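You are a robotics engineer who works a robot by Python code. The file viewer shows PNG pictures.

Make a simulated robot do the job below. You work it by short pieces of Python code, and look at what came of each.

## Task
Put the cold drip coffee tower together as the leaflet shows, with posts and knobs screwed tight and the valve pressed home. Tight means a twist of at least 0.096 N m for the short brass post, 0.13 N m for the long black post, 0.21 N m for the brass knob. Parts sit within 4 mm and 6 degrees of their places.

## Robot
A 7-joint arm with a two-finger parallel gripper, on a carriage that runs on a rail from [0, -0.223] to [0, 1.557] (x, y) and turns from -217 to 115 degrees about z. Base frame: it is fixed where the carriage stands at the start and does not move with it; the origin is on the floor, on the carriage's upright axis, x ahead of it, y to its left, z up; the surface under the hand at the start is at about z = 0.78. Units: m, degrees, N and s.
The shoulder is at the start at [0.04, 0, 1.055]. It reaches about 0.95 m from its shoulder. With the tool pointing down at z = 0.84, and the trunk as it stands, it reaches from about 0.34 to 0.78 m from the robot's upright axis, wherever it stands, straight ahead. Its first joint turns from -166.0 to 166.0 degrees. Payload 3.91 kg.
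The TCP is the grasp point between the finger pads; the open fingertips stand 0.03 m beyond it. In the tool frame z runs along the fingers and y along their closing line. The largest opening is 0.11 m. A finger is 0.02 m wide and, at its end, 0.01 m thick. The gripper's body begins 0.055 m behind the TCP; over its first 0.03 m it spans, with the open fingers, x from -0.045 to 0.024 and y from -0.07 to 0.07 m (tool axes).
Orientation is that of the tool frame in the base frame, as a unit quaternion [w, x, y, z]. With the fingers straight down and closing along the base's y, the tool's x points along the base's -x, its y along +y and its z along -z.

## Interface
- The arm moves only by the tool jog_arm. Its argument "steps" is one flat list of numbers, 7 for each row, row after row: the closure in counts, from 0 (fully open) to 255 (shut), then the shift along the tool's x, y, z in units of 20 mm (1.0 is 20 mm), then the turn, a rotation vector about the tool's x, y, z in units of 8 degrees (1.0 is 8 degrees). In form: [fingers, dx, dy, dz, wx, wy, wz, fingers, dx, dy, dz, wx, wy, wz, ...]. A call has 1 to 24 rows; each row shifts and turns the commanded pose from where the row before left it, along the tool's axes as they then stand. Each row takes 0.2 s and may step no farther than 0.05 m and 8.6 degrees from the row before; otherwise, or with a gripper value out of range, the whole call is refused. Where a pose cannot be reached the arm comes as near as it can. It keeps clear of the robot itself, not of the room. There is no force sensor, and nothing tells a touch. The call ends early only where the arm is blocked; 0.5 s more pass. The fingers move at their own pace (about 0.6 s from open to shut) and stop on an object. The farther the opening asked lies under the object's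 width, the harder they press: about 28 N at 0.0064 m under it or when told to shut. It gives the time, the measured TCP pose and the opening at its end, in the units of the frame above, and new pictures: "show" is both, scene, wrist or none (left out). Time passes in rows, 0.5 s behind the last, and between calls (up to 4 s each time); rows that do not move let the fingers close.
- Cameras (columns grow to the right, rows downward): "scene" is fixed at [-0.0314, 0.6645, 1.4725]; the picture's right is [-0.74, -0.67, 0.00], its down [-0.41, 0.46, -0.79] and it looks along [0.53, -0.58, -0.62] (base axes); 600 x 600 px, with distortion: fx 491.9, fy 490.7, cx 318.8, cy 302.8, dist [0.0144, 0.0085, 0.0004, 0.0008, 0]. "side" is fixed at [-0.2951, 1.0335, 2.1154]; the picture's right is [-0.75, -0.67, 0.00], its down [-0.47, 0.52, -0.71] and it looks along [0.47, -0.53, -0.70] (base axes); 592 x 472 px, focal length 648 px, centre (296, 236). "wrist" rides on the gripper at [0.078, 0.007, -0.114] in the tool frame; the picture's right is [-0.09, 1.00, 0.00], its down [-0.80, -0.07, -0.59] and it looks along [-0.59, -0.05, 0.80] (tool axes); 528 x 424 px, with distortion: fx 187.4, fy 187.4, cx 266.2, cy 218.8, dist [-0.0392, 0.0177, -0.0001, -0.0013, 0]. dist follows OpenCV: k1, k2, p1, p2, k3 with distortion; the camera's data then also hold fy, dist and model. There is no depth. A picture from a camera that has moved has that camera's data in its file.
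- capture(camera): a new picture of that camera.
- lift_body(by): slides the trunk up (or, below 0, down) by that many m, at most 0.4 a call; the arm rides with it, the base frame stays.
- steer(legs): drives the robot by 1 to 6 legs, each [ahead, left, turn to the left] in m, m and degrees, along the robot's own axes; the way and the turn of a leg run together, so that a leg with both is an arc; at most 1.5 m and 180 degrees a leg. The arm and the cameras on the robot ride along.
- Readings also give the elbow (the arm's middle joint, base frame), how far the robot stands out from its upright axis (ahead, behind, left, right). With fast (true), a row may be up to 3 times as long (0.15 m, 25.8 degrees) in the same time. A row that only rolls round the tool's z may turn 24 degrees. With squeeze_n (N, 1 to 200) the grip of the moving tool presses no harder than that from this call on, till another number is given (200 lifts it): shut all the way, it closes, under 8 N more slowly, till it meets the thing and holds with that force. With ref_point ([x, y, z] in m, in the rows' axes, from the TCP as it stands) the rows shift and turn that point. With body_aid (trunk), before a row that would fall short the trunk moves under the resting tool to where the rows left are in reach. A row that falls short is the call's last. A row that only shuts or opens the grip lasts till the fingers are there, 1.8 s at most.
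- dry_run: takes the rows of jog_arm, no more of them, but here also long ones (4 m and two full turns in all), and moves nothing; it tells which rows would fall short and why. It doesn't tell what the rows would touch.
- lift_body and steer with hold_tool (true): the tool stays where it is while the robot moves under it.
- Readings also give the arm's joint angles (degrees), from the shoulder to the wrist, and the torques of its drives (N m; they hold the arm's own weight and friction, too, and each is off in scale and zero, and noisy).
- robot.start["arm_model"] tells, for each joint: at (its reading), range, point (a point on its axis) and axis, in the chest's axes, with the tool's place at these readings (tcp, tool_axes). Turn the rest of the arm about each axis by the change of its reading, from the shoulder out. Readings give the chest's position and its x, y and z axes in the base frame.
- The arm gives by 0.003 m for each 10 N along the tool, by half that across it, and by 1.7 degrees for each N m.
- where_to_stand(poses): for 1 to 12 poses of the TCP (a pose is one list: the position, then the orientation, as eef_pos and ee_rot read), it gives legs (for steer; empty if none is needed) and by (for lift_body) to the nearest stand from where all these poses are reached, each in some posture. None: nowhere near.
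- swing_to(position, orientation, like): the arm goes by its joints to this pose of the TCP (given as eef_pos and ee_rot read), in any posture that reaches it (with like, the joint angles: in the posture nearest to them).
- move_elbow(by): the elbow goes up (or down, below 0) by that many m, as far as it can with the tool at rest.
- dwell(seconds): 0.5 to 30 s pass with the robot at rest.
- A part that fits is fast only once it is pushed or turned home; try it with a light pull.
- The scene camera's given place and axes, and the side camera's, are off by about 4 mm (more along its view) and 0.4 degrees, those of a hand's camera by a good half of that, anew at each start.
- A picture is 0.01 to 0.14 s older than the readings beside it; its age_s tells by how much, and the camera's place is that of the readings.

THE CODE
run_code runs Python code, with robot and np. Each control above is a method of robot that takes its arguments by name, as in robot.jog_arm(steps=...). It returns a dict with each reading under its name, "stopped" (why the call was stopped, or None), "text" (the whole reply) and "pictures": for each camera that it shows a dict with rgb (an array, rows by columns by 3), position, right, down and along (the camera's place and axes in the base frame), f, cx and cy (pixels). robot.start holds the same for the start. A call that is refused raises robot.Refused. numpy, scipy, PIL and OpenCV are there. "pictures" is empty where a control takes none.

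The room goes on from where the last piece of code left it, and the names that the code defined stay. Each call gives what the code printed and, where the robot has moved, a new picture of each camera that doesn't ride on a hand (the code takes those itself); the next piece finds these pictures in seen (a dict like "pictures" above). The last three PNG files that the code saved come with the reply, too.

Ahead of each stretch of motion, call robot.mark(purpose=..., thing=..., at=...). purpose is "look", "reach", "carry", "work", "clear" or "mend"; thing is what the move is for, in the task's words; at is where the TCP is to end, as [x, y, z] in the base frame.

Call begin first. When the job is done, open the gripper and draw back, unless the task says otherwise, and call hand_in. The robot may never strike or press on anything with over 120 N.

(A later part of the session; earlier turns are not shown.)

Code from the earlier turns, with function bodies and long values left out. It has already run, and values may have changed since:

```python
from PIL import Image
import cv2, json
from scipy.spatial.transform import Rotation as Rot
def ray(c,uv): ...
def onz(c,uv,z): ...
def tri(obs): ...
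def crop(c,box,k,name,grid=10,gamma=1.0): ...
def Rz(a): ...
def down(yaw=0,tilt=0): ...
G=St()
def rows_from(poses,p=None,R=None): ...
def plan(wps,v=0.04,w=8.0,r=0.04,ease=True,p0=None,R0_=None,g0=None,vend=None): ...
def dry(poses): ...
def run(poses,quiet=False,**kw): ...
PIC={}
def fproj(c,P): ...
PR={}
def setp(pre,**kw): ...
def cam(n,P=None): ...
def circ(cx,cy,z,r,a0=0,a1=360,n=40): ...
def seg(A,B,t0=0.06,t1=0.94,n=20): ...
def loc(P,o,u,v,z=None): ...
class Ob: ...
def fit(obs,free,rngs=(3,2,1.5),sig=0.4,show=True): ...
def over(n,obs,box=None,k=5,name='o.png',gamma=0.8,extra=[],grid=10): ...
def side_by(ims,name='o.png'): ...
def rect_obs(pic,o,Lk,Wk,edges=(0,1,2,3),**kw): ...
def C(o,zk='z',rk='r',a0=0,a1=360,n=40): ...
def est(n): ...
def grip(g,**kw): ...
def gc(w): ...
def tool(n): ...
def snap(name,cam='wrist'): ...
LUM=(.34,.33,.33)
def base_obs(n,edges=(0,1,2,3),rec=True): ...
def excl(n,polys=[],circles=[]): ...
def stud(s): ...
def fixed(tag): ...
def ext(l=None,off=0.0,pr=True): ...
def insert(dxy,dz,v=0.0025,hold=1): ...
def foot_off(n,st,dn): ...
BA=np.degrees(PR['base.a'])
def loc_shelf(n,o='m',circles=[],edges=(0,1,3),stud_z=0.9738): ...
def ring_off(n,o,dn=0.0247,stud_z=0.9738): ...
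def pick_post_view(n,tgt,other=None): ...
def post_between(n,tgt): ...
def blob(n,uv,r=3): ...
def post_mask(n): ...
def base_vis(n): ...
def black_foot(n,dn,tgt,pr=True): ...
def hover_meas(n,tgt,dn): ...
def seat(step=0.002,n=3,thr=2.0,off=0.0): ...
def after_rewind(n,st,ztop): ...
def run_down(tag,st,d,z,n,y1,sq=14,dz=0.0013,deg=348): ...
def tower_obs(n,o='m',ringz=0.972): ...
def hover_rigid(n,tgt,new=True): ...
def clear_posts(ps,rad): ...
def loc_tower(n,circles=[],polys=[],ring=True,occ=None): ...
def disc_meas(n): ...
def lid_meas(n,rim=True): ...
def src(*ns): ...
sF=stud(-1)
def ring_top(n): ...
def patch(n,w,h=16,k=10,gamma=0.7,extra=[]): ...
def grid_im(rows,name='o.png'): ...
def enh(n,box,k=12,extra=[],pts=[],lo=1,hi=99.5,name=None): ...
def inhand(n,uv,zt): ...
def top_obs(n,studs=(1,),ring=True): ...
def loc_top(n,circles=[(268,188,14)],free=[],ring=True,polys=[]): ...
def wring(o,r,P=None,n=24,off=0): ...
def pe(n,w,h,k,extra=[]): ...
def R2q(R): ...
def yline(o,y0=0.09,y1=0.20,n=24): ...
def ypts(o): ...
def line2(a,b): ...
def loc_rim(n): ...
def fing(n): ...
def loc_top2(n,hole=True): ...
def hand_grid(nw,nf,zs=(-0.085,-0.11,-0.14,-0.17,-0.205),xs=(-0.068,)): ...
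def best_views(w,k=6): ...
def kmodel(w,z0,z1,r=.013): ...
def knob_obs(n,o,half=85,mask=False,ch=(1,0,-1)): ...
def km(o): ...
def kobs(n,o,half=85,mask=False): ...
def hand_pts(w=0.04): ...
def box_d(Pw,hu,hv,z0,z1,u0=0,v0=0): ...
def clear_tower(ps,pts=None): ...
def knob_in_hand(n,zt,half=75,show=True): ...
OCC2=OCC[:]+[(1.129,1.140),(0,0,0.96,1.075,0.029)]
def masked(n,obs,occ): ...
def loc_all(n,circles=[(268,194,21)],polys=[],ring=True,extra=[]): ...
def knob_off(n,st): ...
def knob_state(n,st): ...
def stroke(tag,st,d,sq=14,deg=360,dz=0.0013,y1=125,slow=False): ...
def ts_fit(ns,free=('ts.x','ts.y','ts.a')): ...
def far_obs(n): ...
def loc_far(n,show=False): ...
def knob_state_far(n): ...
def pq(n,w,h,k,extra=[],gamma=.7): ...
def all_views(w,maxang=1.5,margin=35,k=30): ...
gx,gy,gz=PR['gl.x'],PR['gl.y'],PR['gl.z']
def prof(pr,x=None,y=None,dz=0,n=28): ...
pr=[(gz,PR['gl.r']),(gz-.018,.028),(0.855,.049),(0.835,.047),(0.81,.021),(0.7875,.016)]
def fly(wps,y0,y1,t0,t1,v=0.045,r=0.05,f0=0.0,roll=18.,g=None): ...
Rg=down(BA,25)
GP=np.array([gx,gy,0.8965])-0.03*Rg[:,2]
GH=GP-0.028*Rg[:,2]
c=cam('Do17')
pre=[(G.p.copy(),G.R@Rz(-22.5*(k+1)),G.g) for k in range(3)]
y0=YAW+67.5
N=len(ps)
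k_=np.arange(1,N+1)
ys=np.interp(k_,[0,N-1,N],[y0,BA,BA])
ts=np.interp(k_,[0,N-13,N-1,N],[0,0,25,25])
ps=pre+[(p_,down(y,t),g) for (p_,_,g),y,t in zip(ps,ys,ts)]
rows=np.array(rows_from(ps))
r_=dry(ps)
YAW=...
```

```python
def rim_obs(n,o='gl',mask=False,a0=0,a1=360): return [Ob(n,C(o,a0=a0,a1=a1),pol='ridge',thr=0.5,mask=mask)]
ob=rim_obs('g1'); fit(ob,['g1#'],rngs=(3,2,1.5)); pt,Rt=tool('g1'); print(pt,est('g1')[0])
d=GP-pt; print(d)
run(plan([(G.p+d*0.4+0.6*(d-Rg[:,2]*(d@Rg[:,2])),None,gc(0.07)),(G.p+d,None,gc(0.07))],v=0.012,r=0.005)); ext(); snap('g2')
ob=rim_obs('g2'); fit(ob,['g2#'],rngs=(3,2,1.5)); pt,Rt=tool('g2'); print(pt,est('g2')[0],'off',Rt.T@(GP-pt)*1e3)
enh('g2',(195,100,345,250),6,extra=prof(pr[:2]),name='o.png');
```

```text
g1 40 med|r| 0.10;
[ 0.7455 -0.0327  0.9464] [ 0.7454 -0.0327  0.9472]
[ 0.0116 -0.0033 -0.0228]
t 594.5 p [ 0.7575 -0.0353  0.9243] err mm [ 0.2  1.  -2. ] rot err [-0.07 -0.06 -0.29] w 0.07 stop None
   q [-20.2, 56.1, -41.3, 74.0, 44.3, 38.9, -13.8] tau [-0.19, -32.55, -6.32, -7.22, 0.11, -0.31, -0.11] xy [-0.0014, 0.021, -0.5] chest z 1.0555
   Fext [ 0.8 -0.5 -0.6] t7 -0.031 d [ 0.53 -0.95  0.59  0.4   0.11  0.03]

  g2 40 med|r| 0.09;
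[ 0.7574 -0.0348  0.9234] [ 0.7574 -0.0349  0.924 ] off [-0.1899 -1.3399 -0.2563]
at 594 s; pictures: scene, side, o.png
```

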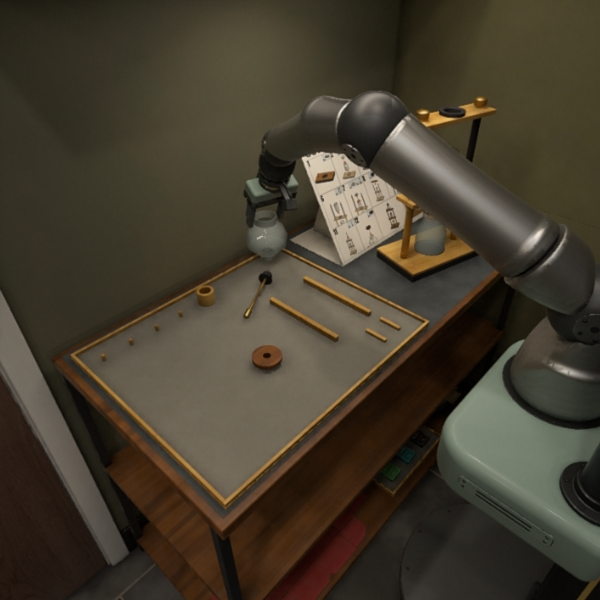

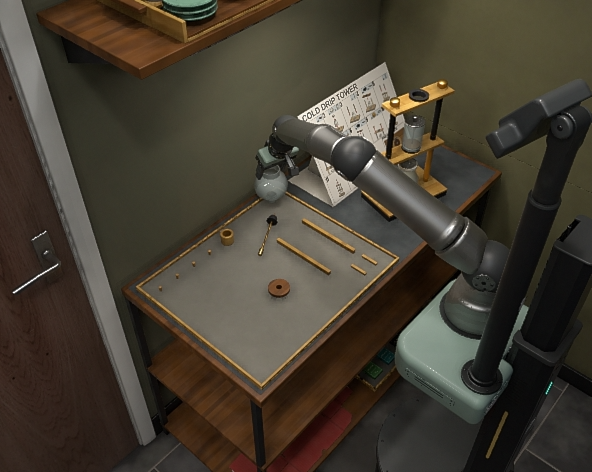

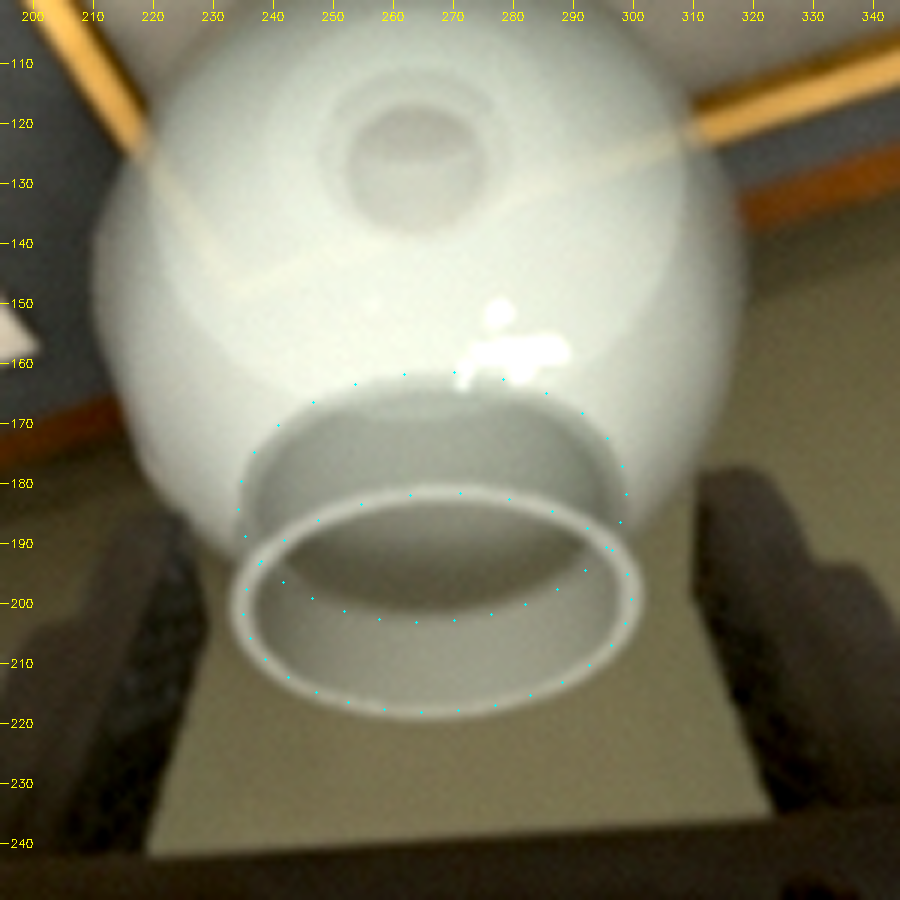

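```python
p1=G.p+G.R@[0,-0.001,0]
run([(p1,G.R.copy(),G.g),(p1,G.R.copy(),255)],squeeze_n=20); ext(); snap('g3')
def globe_in_hand(n):
    pt,Rt=tool(n); c0=pt+Rt@GIN0; setp('hg',x=c0[0],y=c0[1],z=c0[2],r=PR['gl.r'])
    ob=rim_obs(n,'hg'); fit(ob,['hg.x','hg.y','hg.z'],rngs=(3,2,1.5),show=False); w=Rt.T@(np.array([PR['hg.x'],PR['hg.y'],PR['hg.z']])-pt); print('rim in hand',(w*1e3).round(1)); return w
GIN0=Rg.T@(np.array([gx,gy,gz])-GP); print(GIN0); w3=globe_in_hand('g3')
robot.mark(purpose='carry',thing='glass globe',at=[0.466,-0.331,1.263])
run(plan([(G.p+[-0.002,0.001,0.02],None,255)],v=0.01)); ext(); snap('g4'); w4=globe_in_hand('g4')
side_by([enh('g3',(205,90,325,230),4),enh('g4',(205,90,325,230),4)])
```

```text
t 595.7 p [ 0.7567 -0.037   0.9251] err mm [-0.4  0.2 -1.2] rot err [ 0.04 -0.08 -0.27] w 0.0556 stop None
   q [-20.0, 56.0, -41.2, 74.1, 44.3, 38.9, -13.9] tau [-0.42, -31.67, -7.24, -7.29, -0.09, -0.25, -0.07] xy [-0.0014, 0.021, -0.5] chest z 1.0555
   Fext [ 1.1  0.4 -0.4] t7 0.009 d [ 0.3  -0.15 -0.34  0.34 -0.09  0.09]
[-0.0048  0.      0.0198]
rim in hand [-4.8 -0.  19. ]
t 596.8 p [ 0.7551 -0.0348  0.9432] err mm [ 0.   1.4 -3.1] rot err [ 0.06  0.03 -0.27] w 0.0556 stop None
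   q [-20.6, 54.5, -42.1, 73.9, 43.1, 40.6, -13.0] tau [-0.66, -32.54, -7.22, -8.56, 0.11, -0.38, -0.15] xy [-0.0014, 0.021, -0.5] chest z 1.0555
   Fext [ 0.2 -0.4 -2.1] t7 -0.071 d [ 0.06 -1.26 -0.33 -0.86  0.12 -0.04]
rim in hand [-4.8 -0.  19.1]
at 597 s; pictures: scene, side, o.png
```

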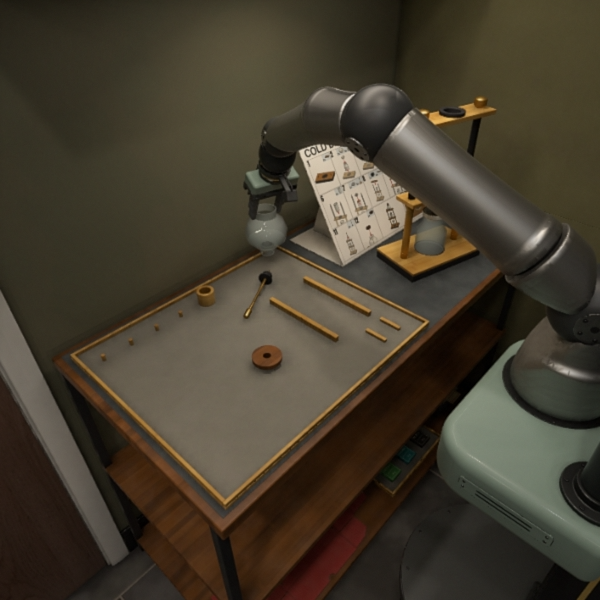

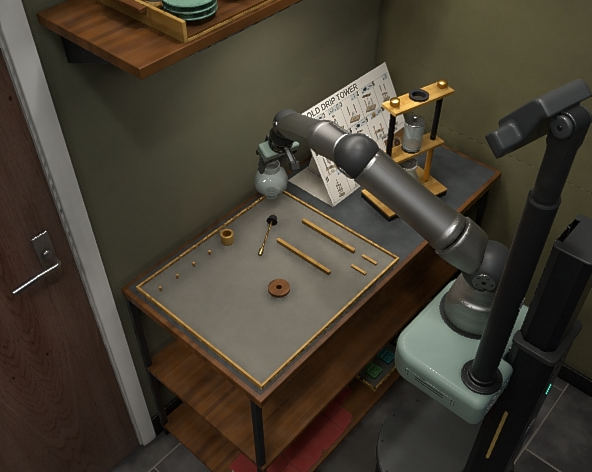

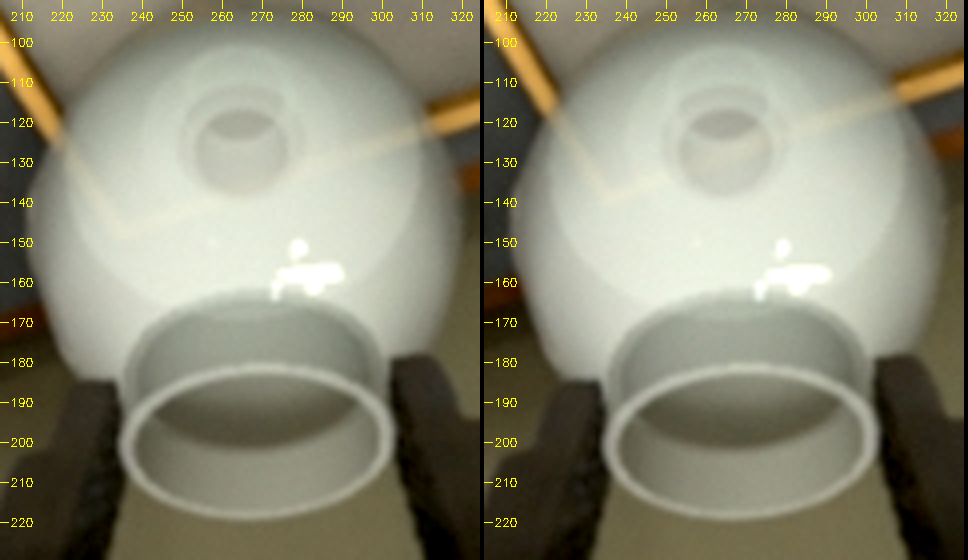

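```python
GIN=np.array([-0.0048,0,0.0194]); off=Rg@GIN+[0,0,-0.1203]; RT=np.array([0.4773,-0.3344,1.1475]); print(off)
HG=RT+[0,0,0.007]-off
ps=plan([(G.p+[-0.015,0.003,0.04],None,None),([0.56,-0.03,1.19],None,None),([0.47,-0.13,1.322],None,None),(np.r_[HG[:2],1.325],None,None),(HG,None,None)],v=0.036,r=0.06)
gp=np.vstack([circ(0,0,z,r,n=12) for z,r in((0,.015),(.022,.015),(.03,.03),(.047,.047),(.068,.051),(.09,.042))])+off
print(len(ps),clear_tower(ps,gp@Rg)); print([ (round(p_[0]-0.205*R_[0,2]+.042,3),round(p_[2]-0.205*R_[2,2]+.042,3)) for p_,R_,_ in ps][::2])
r_=dry(ps)
if 'every row' in r_['text']:
    run(ps); ext(); snap('g5'); fixed('g5'); w=globe_in_hand('g5'); print(G.last['elbow'])
    im=PIC['g5']['rgb']; Image.fromarray(cv2.resize(im,None,fx=2,fy=2,interpolation=cv2.INTER_CUBIC)).save('p.png')
    pt,Rt=tool('g5'); sp=pt+Rt@Rg.T@off
    side_by([enh('Sg5',(420,40,490,125),8),enh('Sg5',(420,40,490,125),8,extra=[circ(*sp,.015,n=20),circ(*RT,.019,n=20)])])
```

```text
[ 0.0121 -0.0033 -0.1359]
23 [239, 241, 233, 217, 205, 197, 194, 179, 165, 149, 131, 114, 100, 93, 78, 57, 40, 35, 37, 40, 30, 13, 6]
[(np.float64(0.709), np.float64(1.186)), (np.float64(0.676), np.float64(1.239)), (np.float64(0.63), np.float64(1.292)), (np.float64(0.583), np.float64(1.344)), (np.float64(0.537), np.float64(1.397)), (np.float64(0.497), np.float64(1.449)), (np.float64(0.463), np.float64(1.499)), (np.float64(0.435), np.float64(1.54)), (np.float64(0.427), np.float64(1.551)), (np.float64(0.425), np.float64(1.552)), (np.float64(0.424), np.float64(1.542)), (np.float64(0.424), np.float64(1.518))]
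DRY 23 every row is in reach
t 601.6 p [ 0.4625 -0.3306  1.2864] err mm [-2.7  0.5 -4. ] rot err [ 0.04 -0.08 -0.27] w 0.0556 stop None
   q [-84.6, -27.0, -100.9, 75.6, -23.9, 73.0, -6.4] tau [-0.94, 17.34, 7.29, -9.85, 0.11, -0.29, -0.07] xy [-0.0014, 0.021, -0.5] chest z 1.0537
   Fext [ 0.6 -0.2 -2.2] t7 0.009 d [-0.22 -0.8   0.56 -1.46  0.15  0.05]
rim in hand [-4.8 -0.1 18.9]
[0.0618, -0.1611, 1.3907]
at 602 s; pictures: scene, side, p.png, o.png
```

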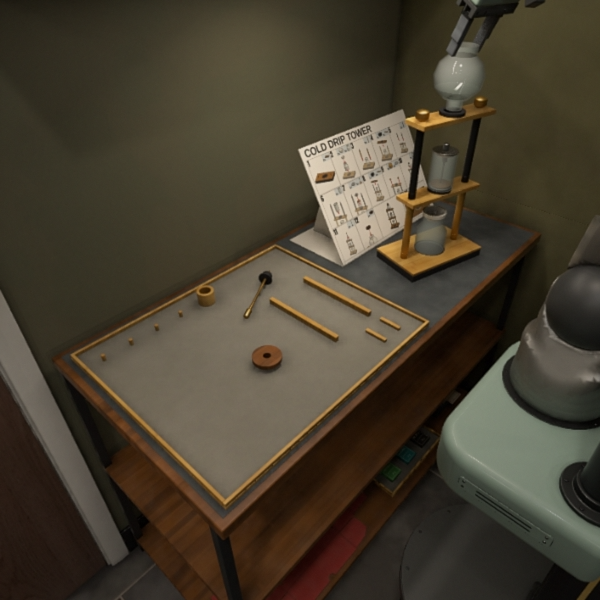

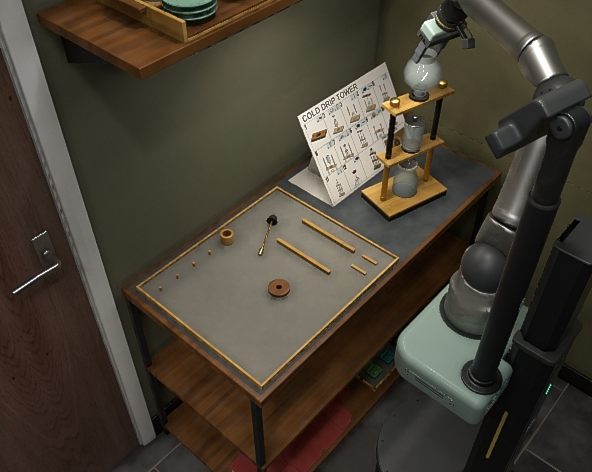

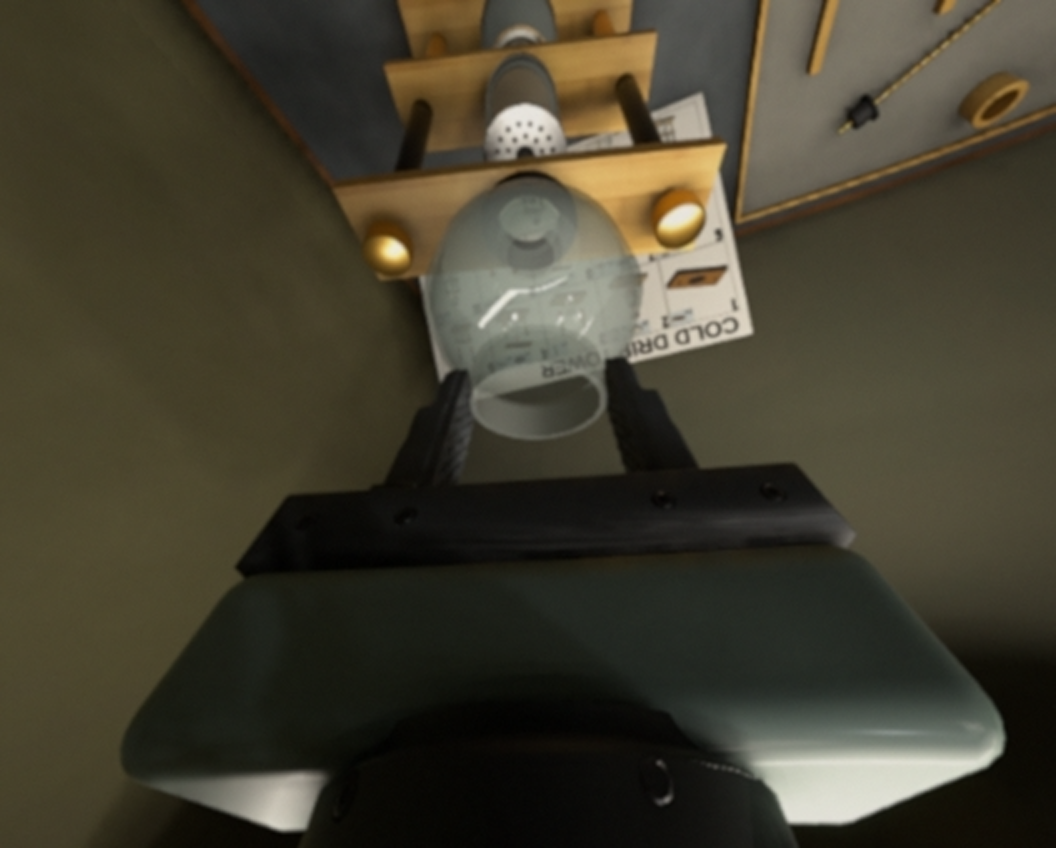

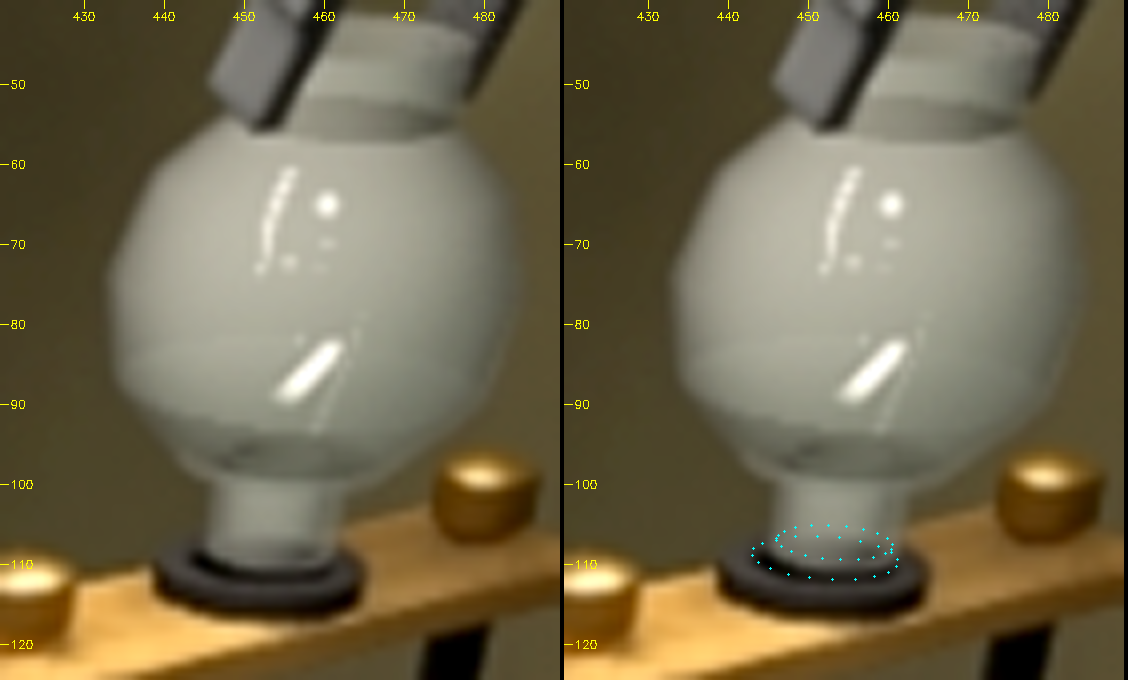

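```python
def loc_globe(n,gl_uv=(267,143,58)):
    excl(n,circles=[gl_uv,(268,200,40)]); c=cam(n)
    for s in(-1,1):
        U=fproj(c,np.vstack([circ(*stud(s)[:2],z,.016,n=12) for z in(1.14,1.162)])); cv2.fillConvexPoly(PIC[n]['m'],cv2.convexHull(U.round().astype(np.int32)),1)
    top=rect_obs(n,'ts','sh1.L','sh1.W',ch=LUM,thr=1.5)
    for o in top:
        uv=fproj(c,o.f(PR,c)); t=uv[-1]-uv[0]; nn=np.array([-t[1],t[0]]); o.pol=1 if nn@(fproj(c,loc(PR,'ts',0,0))[0]-uv[len(uv)//2])>0 else -1
    top[3].pol=0
    mid=masked(n,rect_obs(n,'m','sh1.L','sh1.W',ch=LUM,thr=2.),OCC2[-4:]); bs=masked(n,base_obs(n,rec=False),OCC2)
    ob=top+mid+bs; fit(ob,[n+'#'],rngs=(4,2,1.5)); pt,Rt=tool(n); print('tool',pt,'est',est(n)[0],'rot',Rot.from_matrix(Rt@Rg.T).as_rotvec(degrees=True).round(2)); return ob
ob=loc_globe('g5'); pt,Rt=tool('g5'); sp=pt+Rt@Rg.T@off; print('spout to ring',(RT-sp)*1e3)
a=over('g5',ob,box=(155,0,375,160),k=4,name=None,extra=[circ(*RT,.019,n=24),circ(*RT,.028,n=24)])
side_by([a,enh('Sg5',(435,90,470,120),14,extra=[circ(*sp,.0165,n=20),circ(*RT,.019,n=20),circ(*RT,.028,n=20)])])
```

```text
g5 84 med|r| 0.20;
tool [ 0.4633 -0.3305  1.2892] est [ 0.4631 -0.3303  1.2872] rot [ 0.13  0.09 -0.35]
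spout to ring [ 2.1759 -0.8448 -5.7835]
at 602 s; pictures: o.png
```

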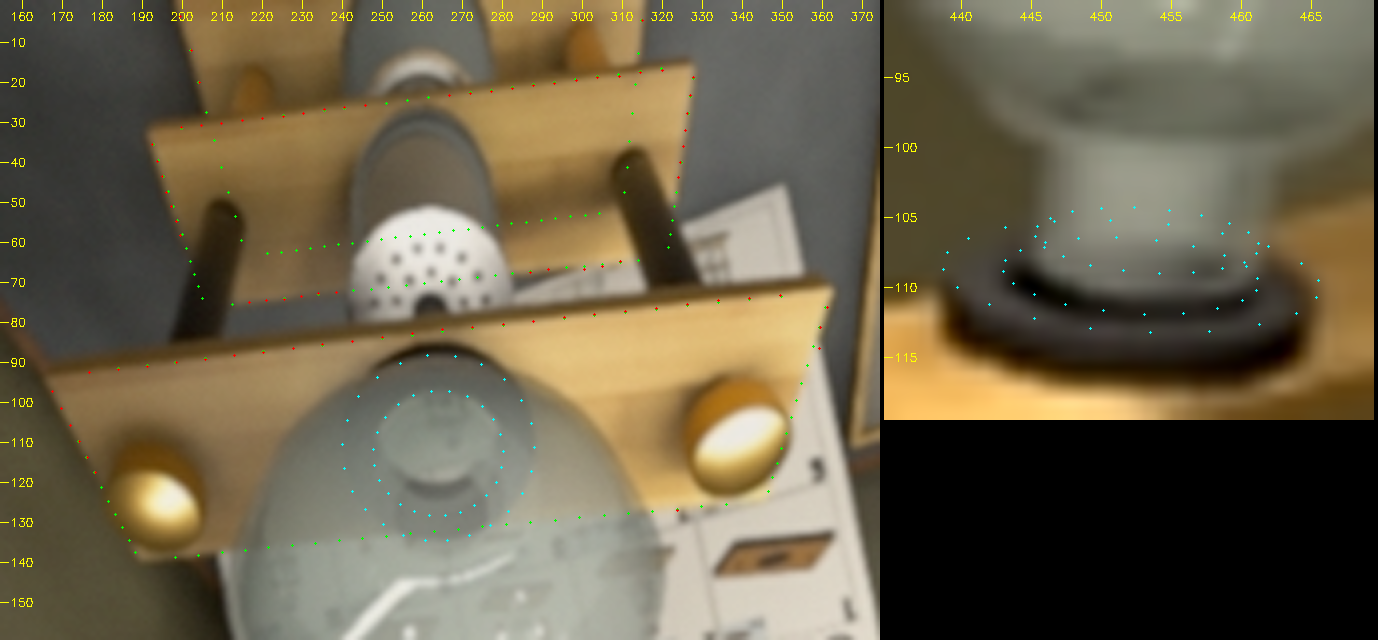

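```python
F0,_=ext(pr=False)
insert((0.0021,-0.0008),0.009,v=0.0015,hold=0); F,_=ext(); snap('g6'); loc_globe('g6'); pt,Rt=tool('g6'); sp=pt+Rt@Rg.T@off; d=RT-sp; print('spout to ring',d*1e3)
if F[2]<0.5:
    insert(d[:2]*0.7,0.013,v=0.003,hold=0); F,_=ext()
    if F[2]<0.5: print(seat(step=0.0015,n=6,thr=0.8))
snap('g7'); fixed('g7'); loc_globe('g7'); w=globe_in_hand('g7'); pt,Rt=tool('g7'); print('rim',pt+Rt@w)
enh('Sg7',(420,45,490,125),9,name='o.png');
```

```text
t 603.3 p [ 0.4677 -0.331   1.2781] err mm [ 0.4  0.9 -3.3] rot err [ 0.16 -0.09 -0.24] w 0.0556 stop None
   q [-85.1, -27.4, -101.3, 76.6, -24.4, 71.9, -5.9] tau [-1.45, 16.78, 6.87, -9.82, -0.06, -0.34, -0.07] xy [-0.0014, 0.021, -0.5] chest z 1.0537
   Fext [-0.2  0.8 -1. ] t7 0.009 d [-0.73 -1.51  0.04 -1.4  -0.02  0.  ]

  g6 82 med|r| 0.18;
tool [ 0.4669 -0.3306  1.2791] est [ 0.4677 -0.3307  1.2785] rot [ 0.27  0.13 -0.31]
spout to ring [-1.358  -1.0699  4.281 ]
t 604.7 p [ 0.4658 -0.3308  1.2646] err mm [-0.5  1.8 -3.8] rot err [ 0.07 -0.08 -0.38] w 0.0556 stop None
   q [-83.7, -27.4, -100.9, 79.2, -24.4, 69.7, -5.8] tau [-0.1, 16.36, 6.92, -9.49, 0.03, -0.38, -0.08] xy [-0.0014, 0.021, -0.5] chest z 1.0538
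   Fext [-0.2  0.9 -0.5] t7 -0.001 d [ 0.62 -1.64  0.01 -0.96  0.08 -0.04]
   Fext [-0.7  0.9 -0.7] t7 0.089 d [-0.59 -1.34  0.17 -1.09 -0.09 -0.1 ]
   Fext [0.1 1.  1.8] t7 -0.021 d [ 0.56 -2.03 -0.46  0.08 -0.12  0.2 ]
True

  g7 75 med|r| 0.19;
tool [ 0.4656 -0.3306  1.2635] est [ 0.4661 -0.3307  1.2625] rot [ 0.13  0.12 -0.31]
rim in hand [-4.9  0.  19.2]
rim [ 0.4777 -0.3339  1.2481]
at 606 s; pictures: scene, side, o.png
```

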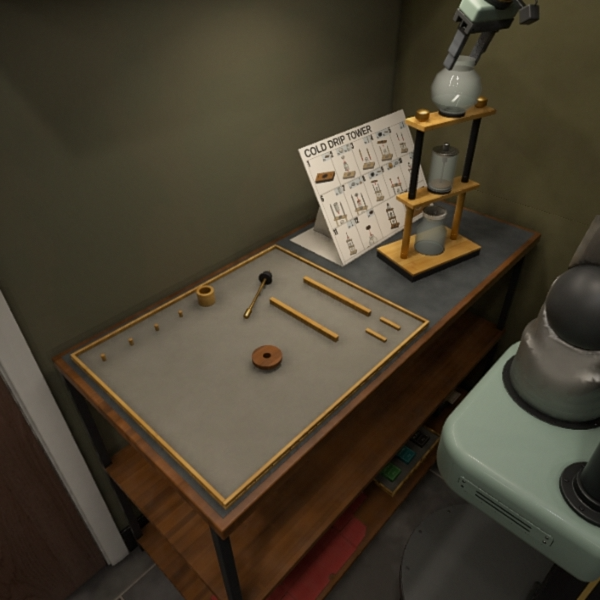

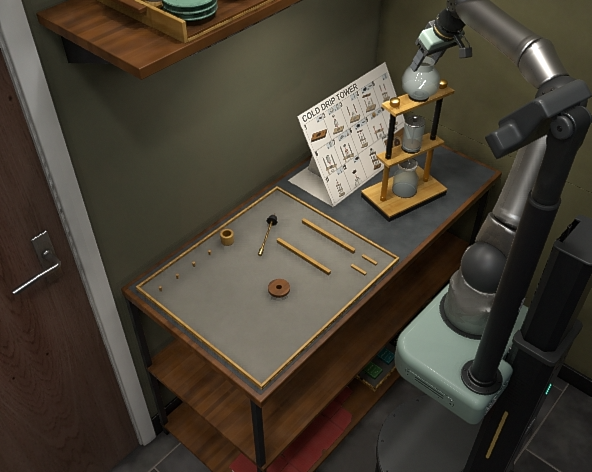

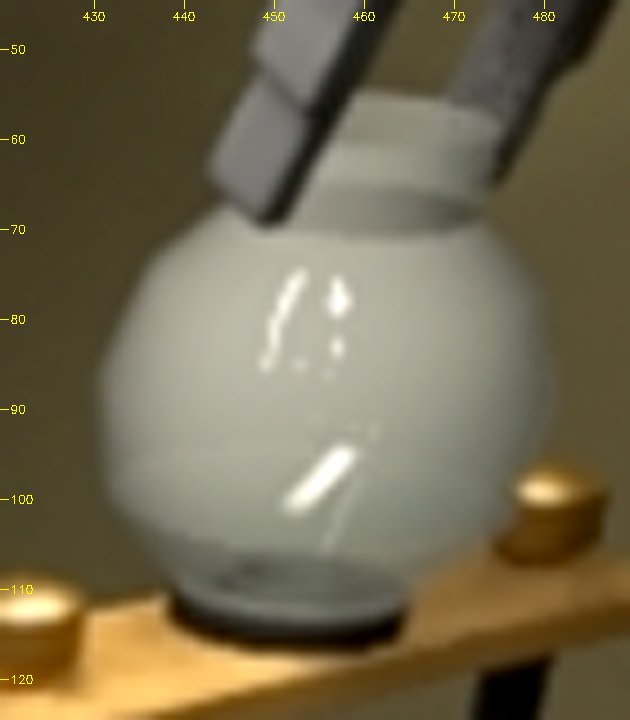

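```python
robot.mark(purpose='clear',thing='glass globe',at=(G.p-0.05*Rg[:,2]).tolist())
grip(gc(0.074)); snap('g8'); fixed('g8'); loc_globe('g8'); pt,Rt=tool('g8'); w=globe_in_hand('g8'); print('rim',pt+Rt@w)
VP=np.array([0.70,0.03,0.80]); VH=np.array([0.62,0.14,0.793])
print(all_views(VP,k=8,margin=25),all_views(VH,k=8,margin=20))
grid_im([[pq('Sg8',(VP+VH)/2,32,9),pq('Dg8',(VP+VH)/2,28,10)],[pq(n,VP,32,6) for n in all_views(VP,k=3,margin=25)],[pq(n,VH,32,6) for n in all_views(VH,k=3,margin=20)]])
```

```text
t 606.8 p [ 0.4652 -0.3316  1.2627] err mm [-1.1  1.  -2.7] rot err [ 0.07 -0.08 -0.38] w 0.0744 stop None
   q [-83.4, -27.4, -100.8, 79.8, -24.4, 69.2, -5.8] tau [-1.42, 16.31, 6.33, -8.99, -0.06, -0.23, -0.07] xy [-0.0014, 0.021, -0.5] chest z 1.0538

  g8 74 med|r| 0.20;
tool [ 0.465  -0.3309  1.2625] est [ 0.4655 -0.3307  1.2622] rot [ 0.07  0.11 -0.39]
rim in hand [-5.8  0.6 18.6]
rim [ 0.4778 -0.3339  1.248 ]
['t2', 't3', 's1', 't1', 'v1', 'j3', 'j2', 'j1'] ['d1', 'j3', 'j2', 'o1', 'y2', 'j1', 'c1', 'y1']
at 607 s; pictures: scene, side, o.png
```

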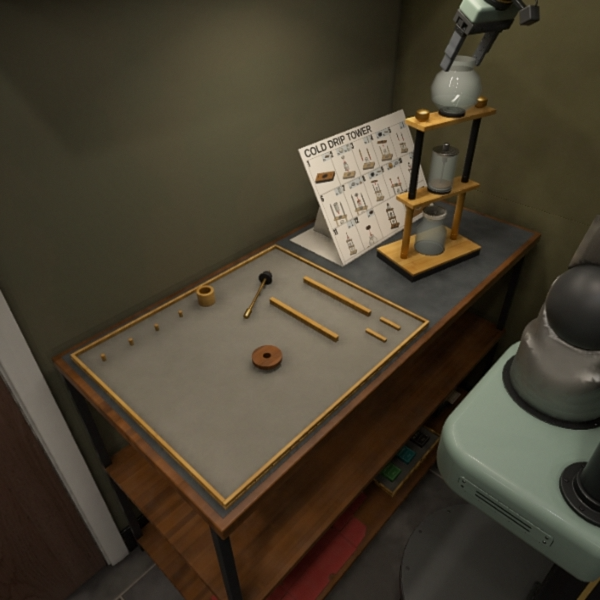

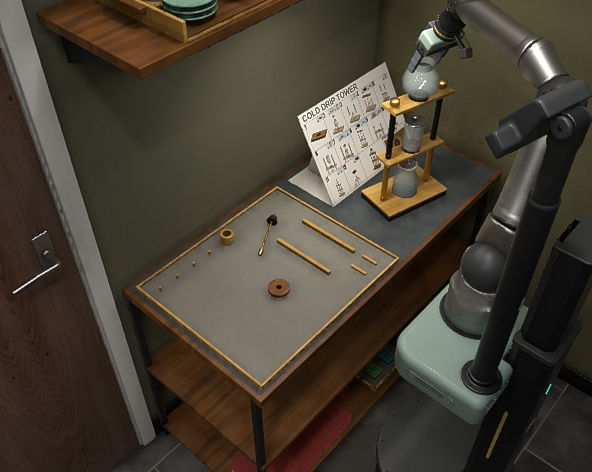

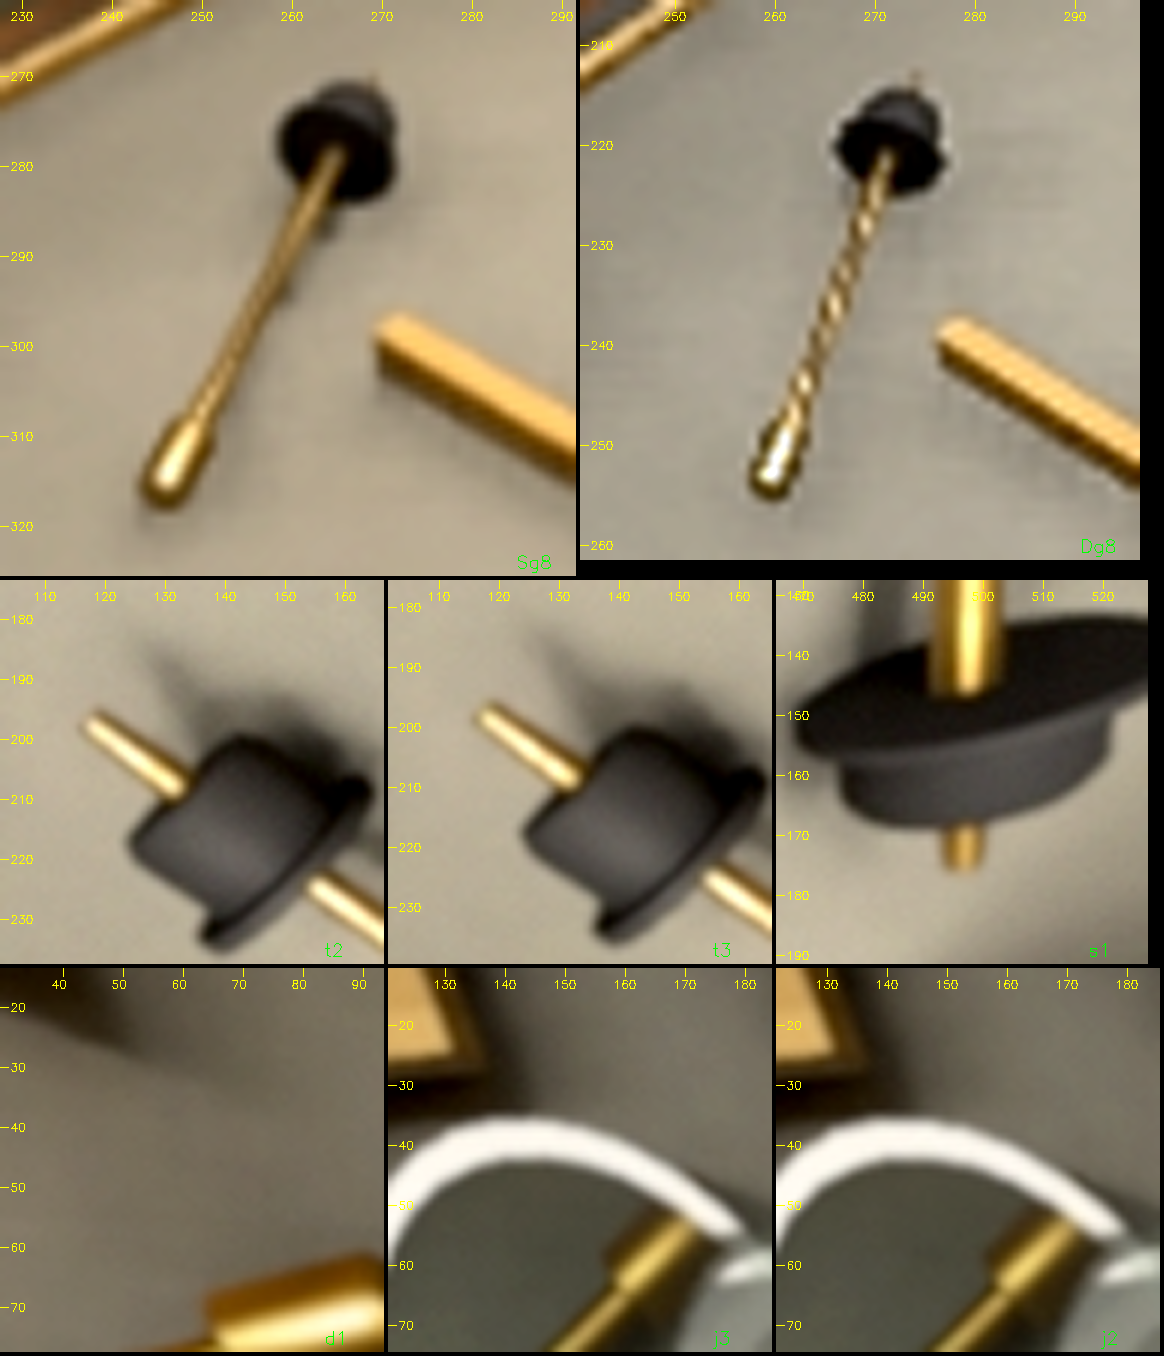

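```python
Pf,r1=tri([(cam('Sg8'),(264.9,278.5)),(cam('Dg8'),(271.3,220.7)),(cam('t2'),(153.7,223.3))]); Pt_,r2=tri([(cam('t2'),(117,196.5)),(cam('s1'),(496.5,175)),(cam('g1'),(299.5,35))]); Ph,r3=tri([(cam('Sg8'),(245.8,315.7)),(cam('Dg8'),(259.5,253.7))])
print(Pf,r1,Pt_,r2,Ph,r3,np.linalg.norm(Pf-Pt_),np.linalg.norm(Pf-Ph))
ax=(Ph-Pt_)/np.linalg.norm(Ph-Pt_)
setp('V',x=Pf[0],y=Pf[1],z=Pf[2],a=np.arctan2(ax[1],ax[0]),b=np.arcsin(ax[2]))
setp('vs',rf=.017,tf=.003,rp=.0125,lp=.02,lt=np.linalg.norm(Pf-Pt_),rt=.002,rr=.0028,lh=np.linalg.norm(Pf-Ph)-.02,le=np.linalg.norm(Pf-Ph),rh=.006)
def vframe(P,o='V'):
    if o+'.a' in P and o+'.b' in P: a,b=P[o+'.a'],P[o+'.b']; e=np.array([np.cos(a)*np.cos(b),np.sin(a)*np.cos(b),np.sin(b)])
    else: e=np.array([P[o+'.u'],P[o+'.v'],1.]); e/=np.linalg.norm(e)
    return np.array([P[o+'.x'],P[o+'.y'],P[o+'.z']]),e
def val(P,k): return k if not isinstance(k,str) else (-P['vs.'+k[1:]] if k[0]=='-' else P['vs.'+k])
def vsil(s0,s1,r,side,n=10,o='V',t0=.12,t1=.88):
    def f(P,c):
        O,e=vframe(P,o); v=c['position']-O; v=v-e*(v@e); L=np.linalg.norm(v); v/=L; w=np.cross(e,v); rr=val(P,r); s=rr/L; nn=s*v+side*np.sqrt(1-s*s)*w
        return seg(O+e*val(P,s0)+rr*nn,O+e*val(P,s1)+rr*nn,t0,t1,n)
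    return f
def vcirc(s,r,a0=0,a1=360,n=20,o='V'):
    def f(P,c):
        O,e=vframe(P,o); v=c['position']-O; v=v-e*(v@e); v/=np.linalg.norm(v); w=np.cross(e,v); a=np.radians(np.linspace(a0,a1,n))
        return O+e*val(P,s)+val(P,r)*(np.outer(np.cos(a),v)+np.outer(np.sin(a),w))
    return f
def vobs(n,o='V',parts='tprhf',mask=True):
    c=cam(n); O,e=vframe(PR,o); ob=[]; dark=dict(ch=LUM,thr=2,mask=mask); br=dict(ch=(1,0,-1),thr=1,mask=mask)
    def endarc(s,r,sgn,**k):  # outline arc of an end face whose outward normal is sgn*e
        faces=sgn*((c['position']-(O+e*val(PR,s)))@e)>0
        return Ob(n,vcirc(s,r,*( (110,250) if faces else (-70,70)),n=10,o=o),**k)
    if 'p' in parts: ob+=[Ob(n,vsil(-.008,'-lp','rp',s,5,o),**dark) for s in(-1,1)]+[endarc('-lp','rp',-1,**dark)]
    if 'f' in parts: ob+=[endarc(0,'rf',1,**dark)]
    if 't' in parts: ob+=[Ob(n,vsil(-.026,'-lt',0.,1,6,o),pol='ridge',thr=.5,mask=mask)]
    if 'r' in parts: ob+=[Ob(n,vsil(.02,'lh','rr',s,16,o,.05,.95),**br) for s in(-1,1)]
    if 'h' in parts: ob+=[Ob(n,vsil('lh','le','rh',s,6,o),**br) for s in(-1,1)]+[endarc('le','rh',1,**br)]
    return ob
def vmodel(c,o='V'):
    return [f(PR,c) for f in [vcirc(0,'rf',o=o),vcirc('-tf','rf',o=o),vcirc('-lp','rp',o=o),vcirc('-lt','rt',n=6,o=o),vcirc('lh','rh',n=10,o=o),vcirc('le','rh',n=10,o=o)]+[vsil(0,'lh','rr',s,14,o) for s in(-1,1)]]
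grid_im([[pq(n,Pf,34,6,vmodel(cam(n))) for n in('t2','t1','s1')],[pq(n,Ph,34,6,vmodel(cam(n))) for n in('d1','o1','y2')],[pq('Sg8',(Pf+Ph)/2,30,7,vmodel(cam('Sg8'))),pq('g1',Pf,34,6,vmodel(cam('g1'))),pq('v1',Pf,34,6,vmodel(cam('v1')))]])
```

```text
[0.6862 0.0458 0.8064] [array([-0.1, -0.1]), array([0.1, 0.1]), array([-0.3,  0.1])] [0.7052 0.0162 0.8041] [array([ 0.7, -1. ]), array([ 2.2, -0.2]), array([-0.1, -0.6])] [0.6277 0.1579 0.7945] [array([ 0., -0.]), array([-0.,  0.])] 0.03527488617997492 0.12697179482974763
at 607 s; pictures: o.png
```

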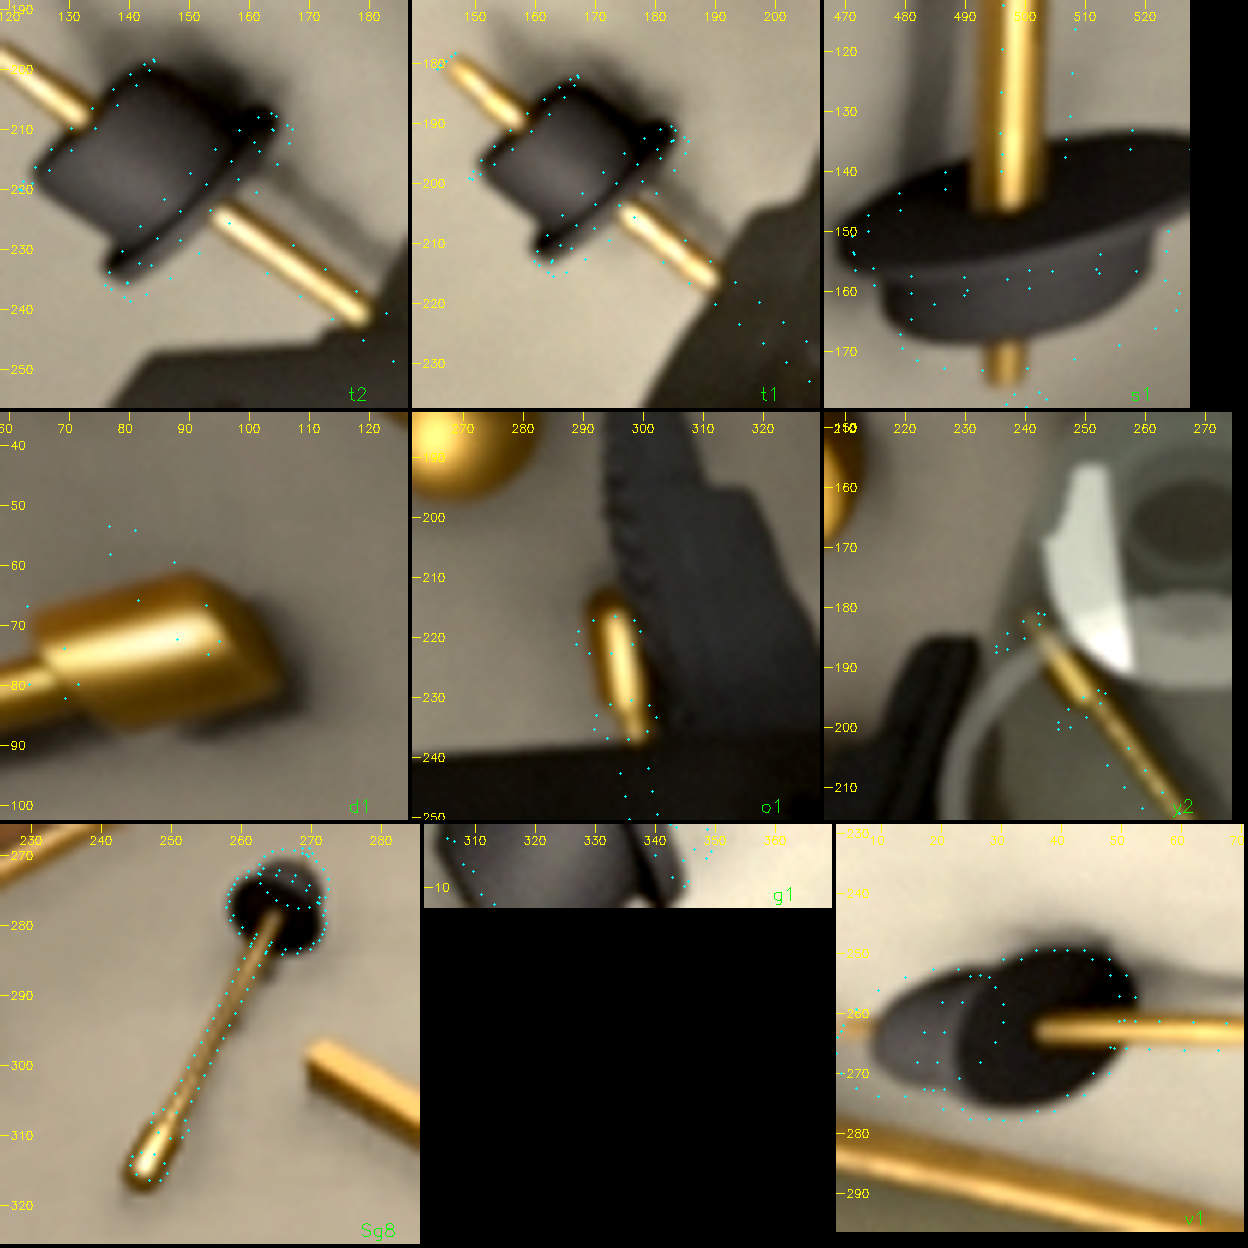

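```python
Ph2,r3=tri([(cam('Sg8'),(245.8,315.9)),(cam('Dg8'),(259.5,253.9)),(cam('d1'),(98.5,71)),(cam('o1'),(294,215.5))]); print(Ph2,r3)
Pf=np.array([0.6865,0.0455,0.8035]); ax=(Ph2-Pf)/np.linalg.norm(Ph2-Pf)
setp('V',x=Pf[0],y=Pf[1],z=Pf[2],a=np.arctan2(ax[1],ax[0]),b=np.arcsin(ax[2])); L_=np.linalg.norm(Ph2-Pf); setp('vs',le=L_,lh=L_-0.019,rf=.016,rp=.0115,lp=.019,rr=.0025,rh=.0055)
views={'t2':'tpr','t1':'tpr','s1':'prf','v1':'prf','Sg8':'rhfp','Dg8':'rhfp','d1':'hr','g5':'prh','g1':'pt','n5':'prh'}
ob=[]
for n,pp in views.items(): ob+=vobs(n,parts=pp)
fit(ob,['V.'],rngs=(3,2))
fit(ob,['V.','vs.rf','vs.rp','vs.lp','vs.rr','vs.rh','vs.le','d1#','s1#','v1#','g1#','t1#'],rngs=(3,2,1.5))
O,e=vframe(PR); print(O,e,O+e*PR['vs.le'])
Ph=O+e*PR['vs.le']
grid_im([[pq(n,O,34,6,vmodel(cam(n))) for n in('t2','t1','s1')],[pq(n,Ph,34,6,vmodel(cam(n))) for n in('d1','o1','y2')],[pq('Sg8',(O+Ph)/2,30,7,vmodel(cam('Sg8'))),pq('g5',(O+Ph)/2,50,4,vmodel(cam('g5'))),pq('v1',O,34,6,vmodel(cam('v1')))]])
```

```text
[0.6268 0.1591 0.7941] [array([-0.1,  0.4]), array([-0.1,  0.3]), array([-3.4, -2.5]), array([1.4, 0.3])]
V.x=688.8(0.1) V.y=45.1(0.1) V.z=803.7(0.1) V.a=2084.9(1.1) V.b=-34.7(1.5)
  Dg8 83 med|r| 0.64;  Sg8 73 med|r| 0.48;  d1 20 med|r| 0.73;  g1 11 med|r| 0.81;  g5 34 med|r| 0.27;  n5 50 med|r| 0.38;  s1 37 med|r| 0.88;  t1 23 med|r| 0.32;  t2 22 med|r| 0.77;  v1 47 med|r| 0.70;
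V.x=688.6(0.3) V.y=43.7(0.5) V.z=801.3(0.3) V.a=2062.3(1.9) V.b=-76.1(2.9) vs.rf=16.5(0.6) vs.rp=12.7(0.1) vs.lp=17.7(0.6) vs.rr=0.0(0.0) vs.le=125.8(0.8) vs.rh=1.0(0.1)
  Dg8 75 med|r| 0.31;  Sg8 83 med|r| 0.34;  d1 43 med|r| 0.22;  g1 17 med|r| 0.20;  g5 46 med|r| 0.27;  n5 52 med|r| 0.20;  s1 57 med|r| 0.17;  t1 23 med|r| 0.27;  t2 15 med|r| 1.16;  v1 47 med|r| 0.15;
[0.6886 0.0437 0.8013] [-0.4706  0.8791 -0.076 ] [0.6294 0.1543 0.7917]
at 607 s; pictures: o.png
```

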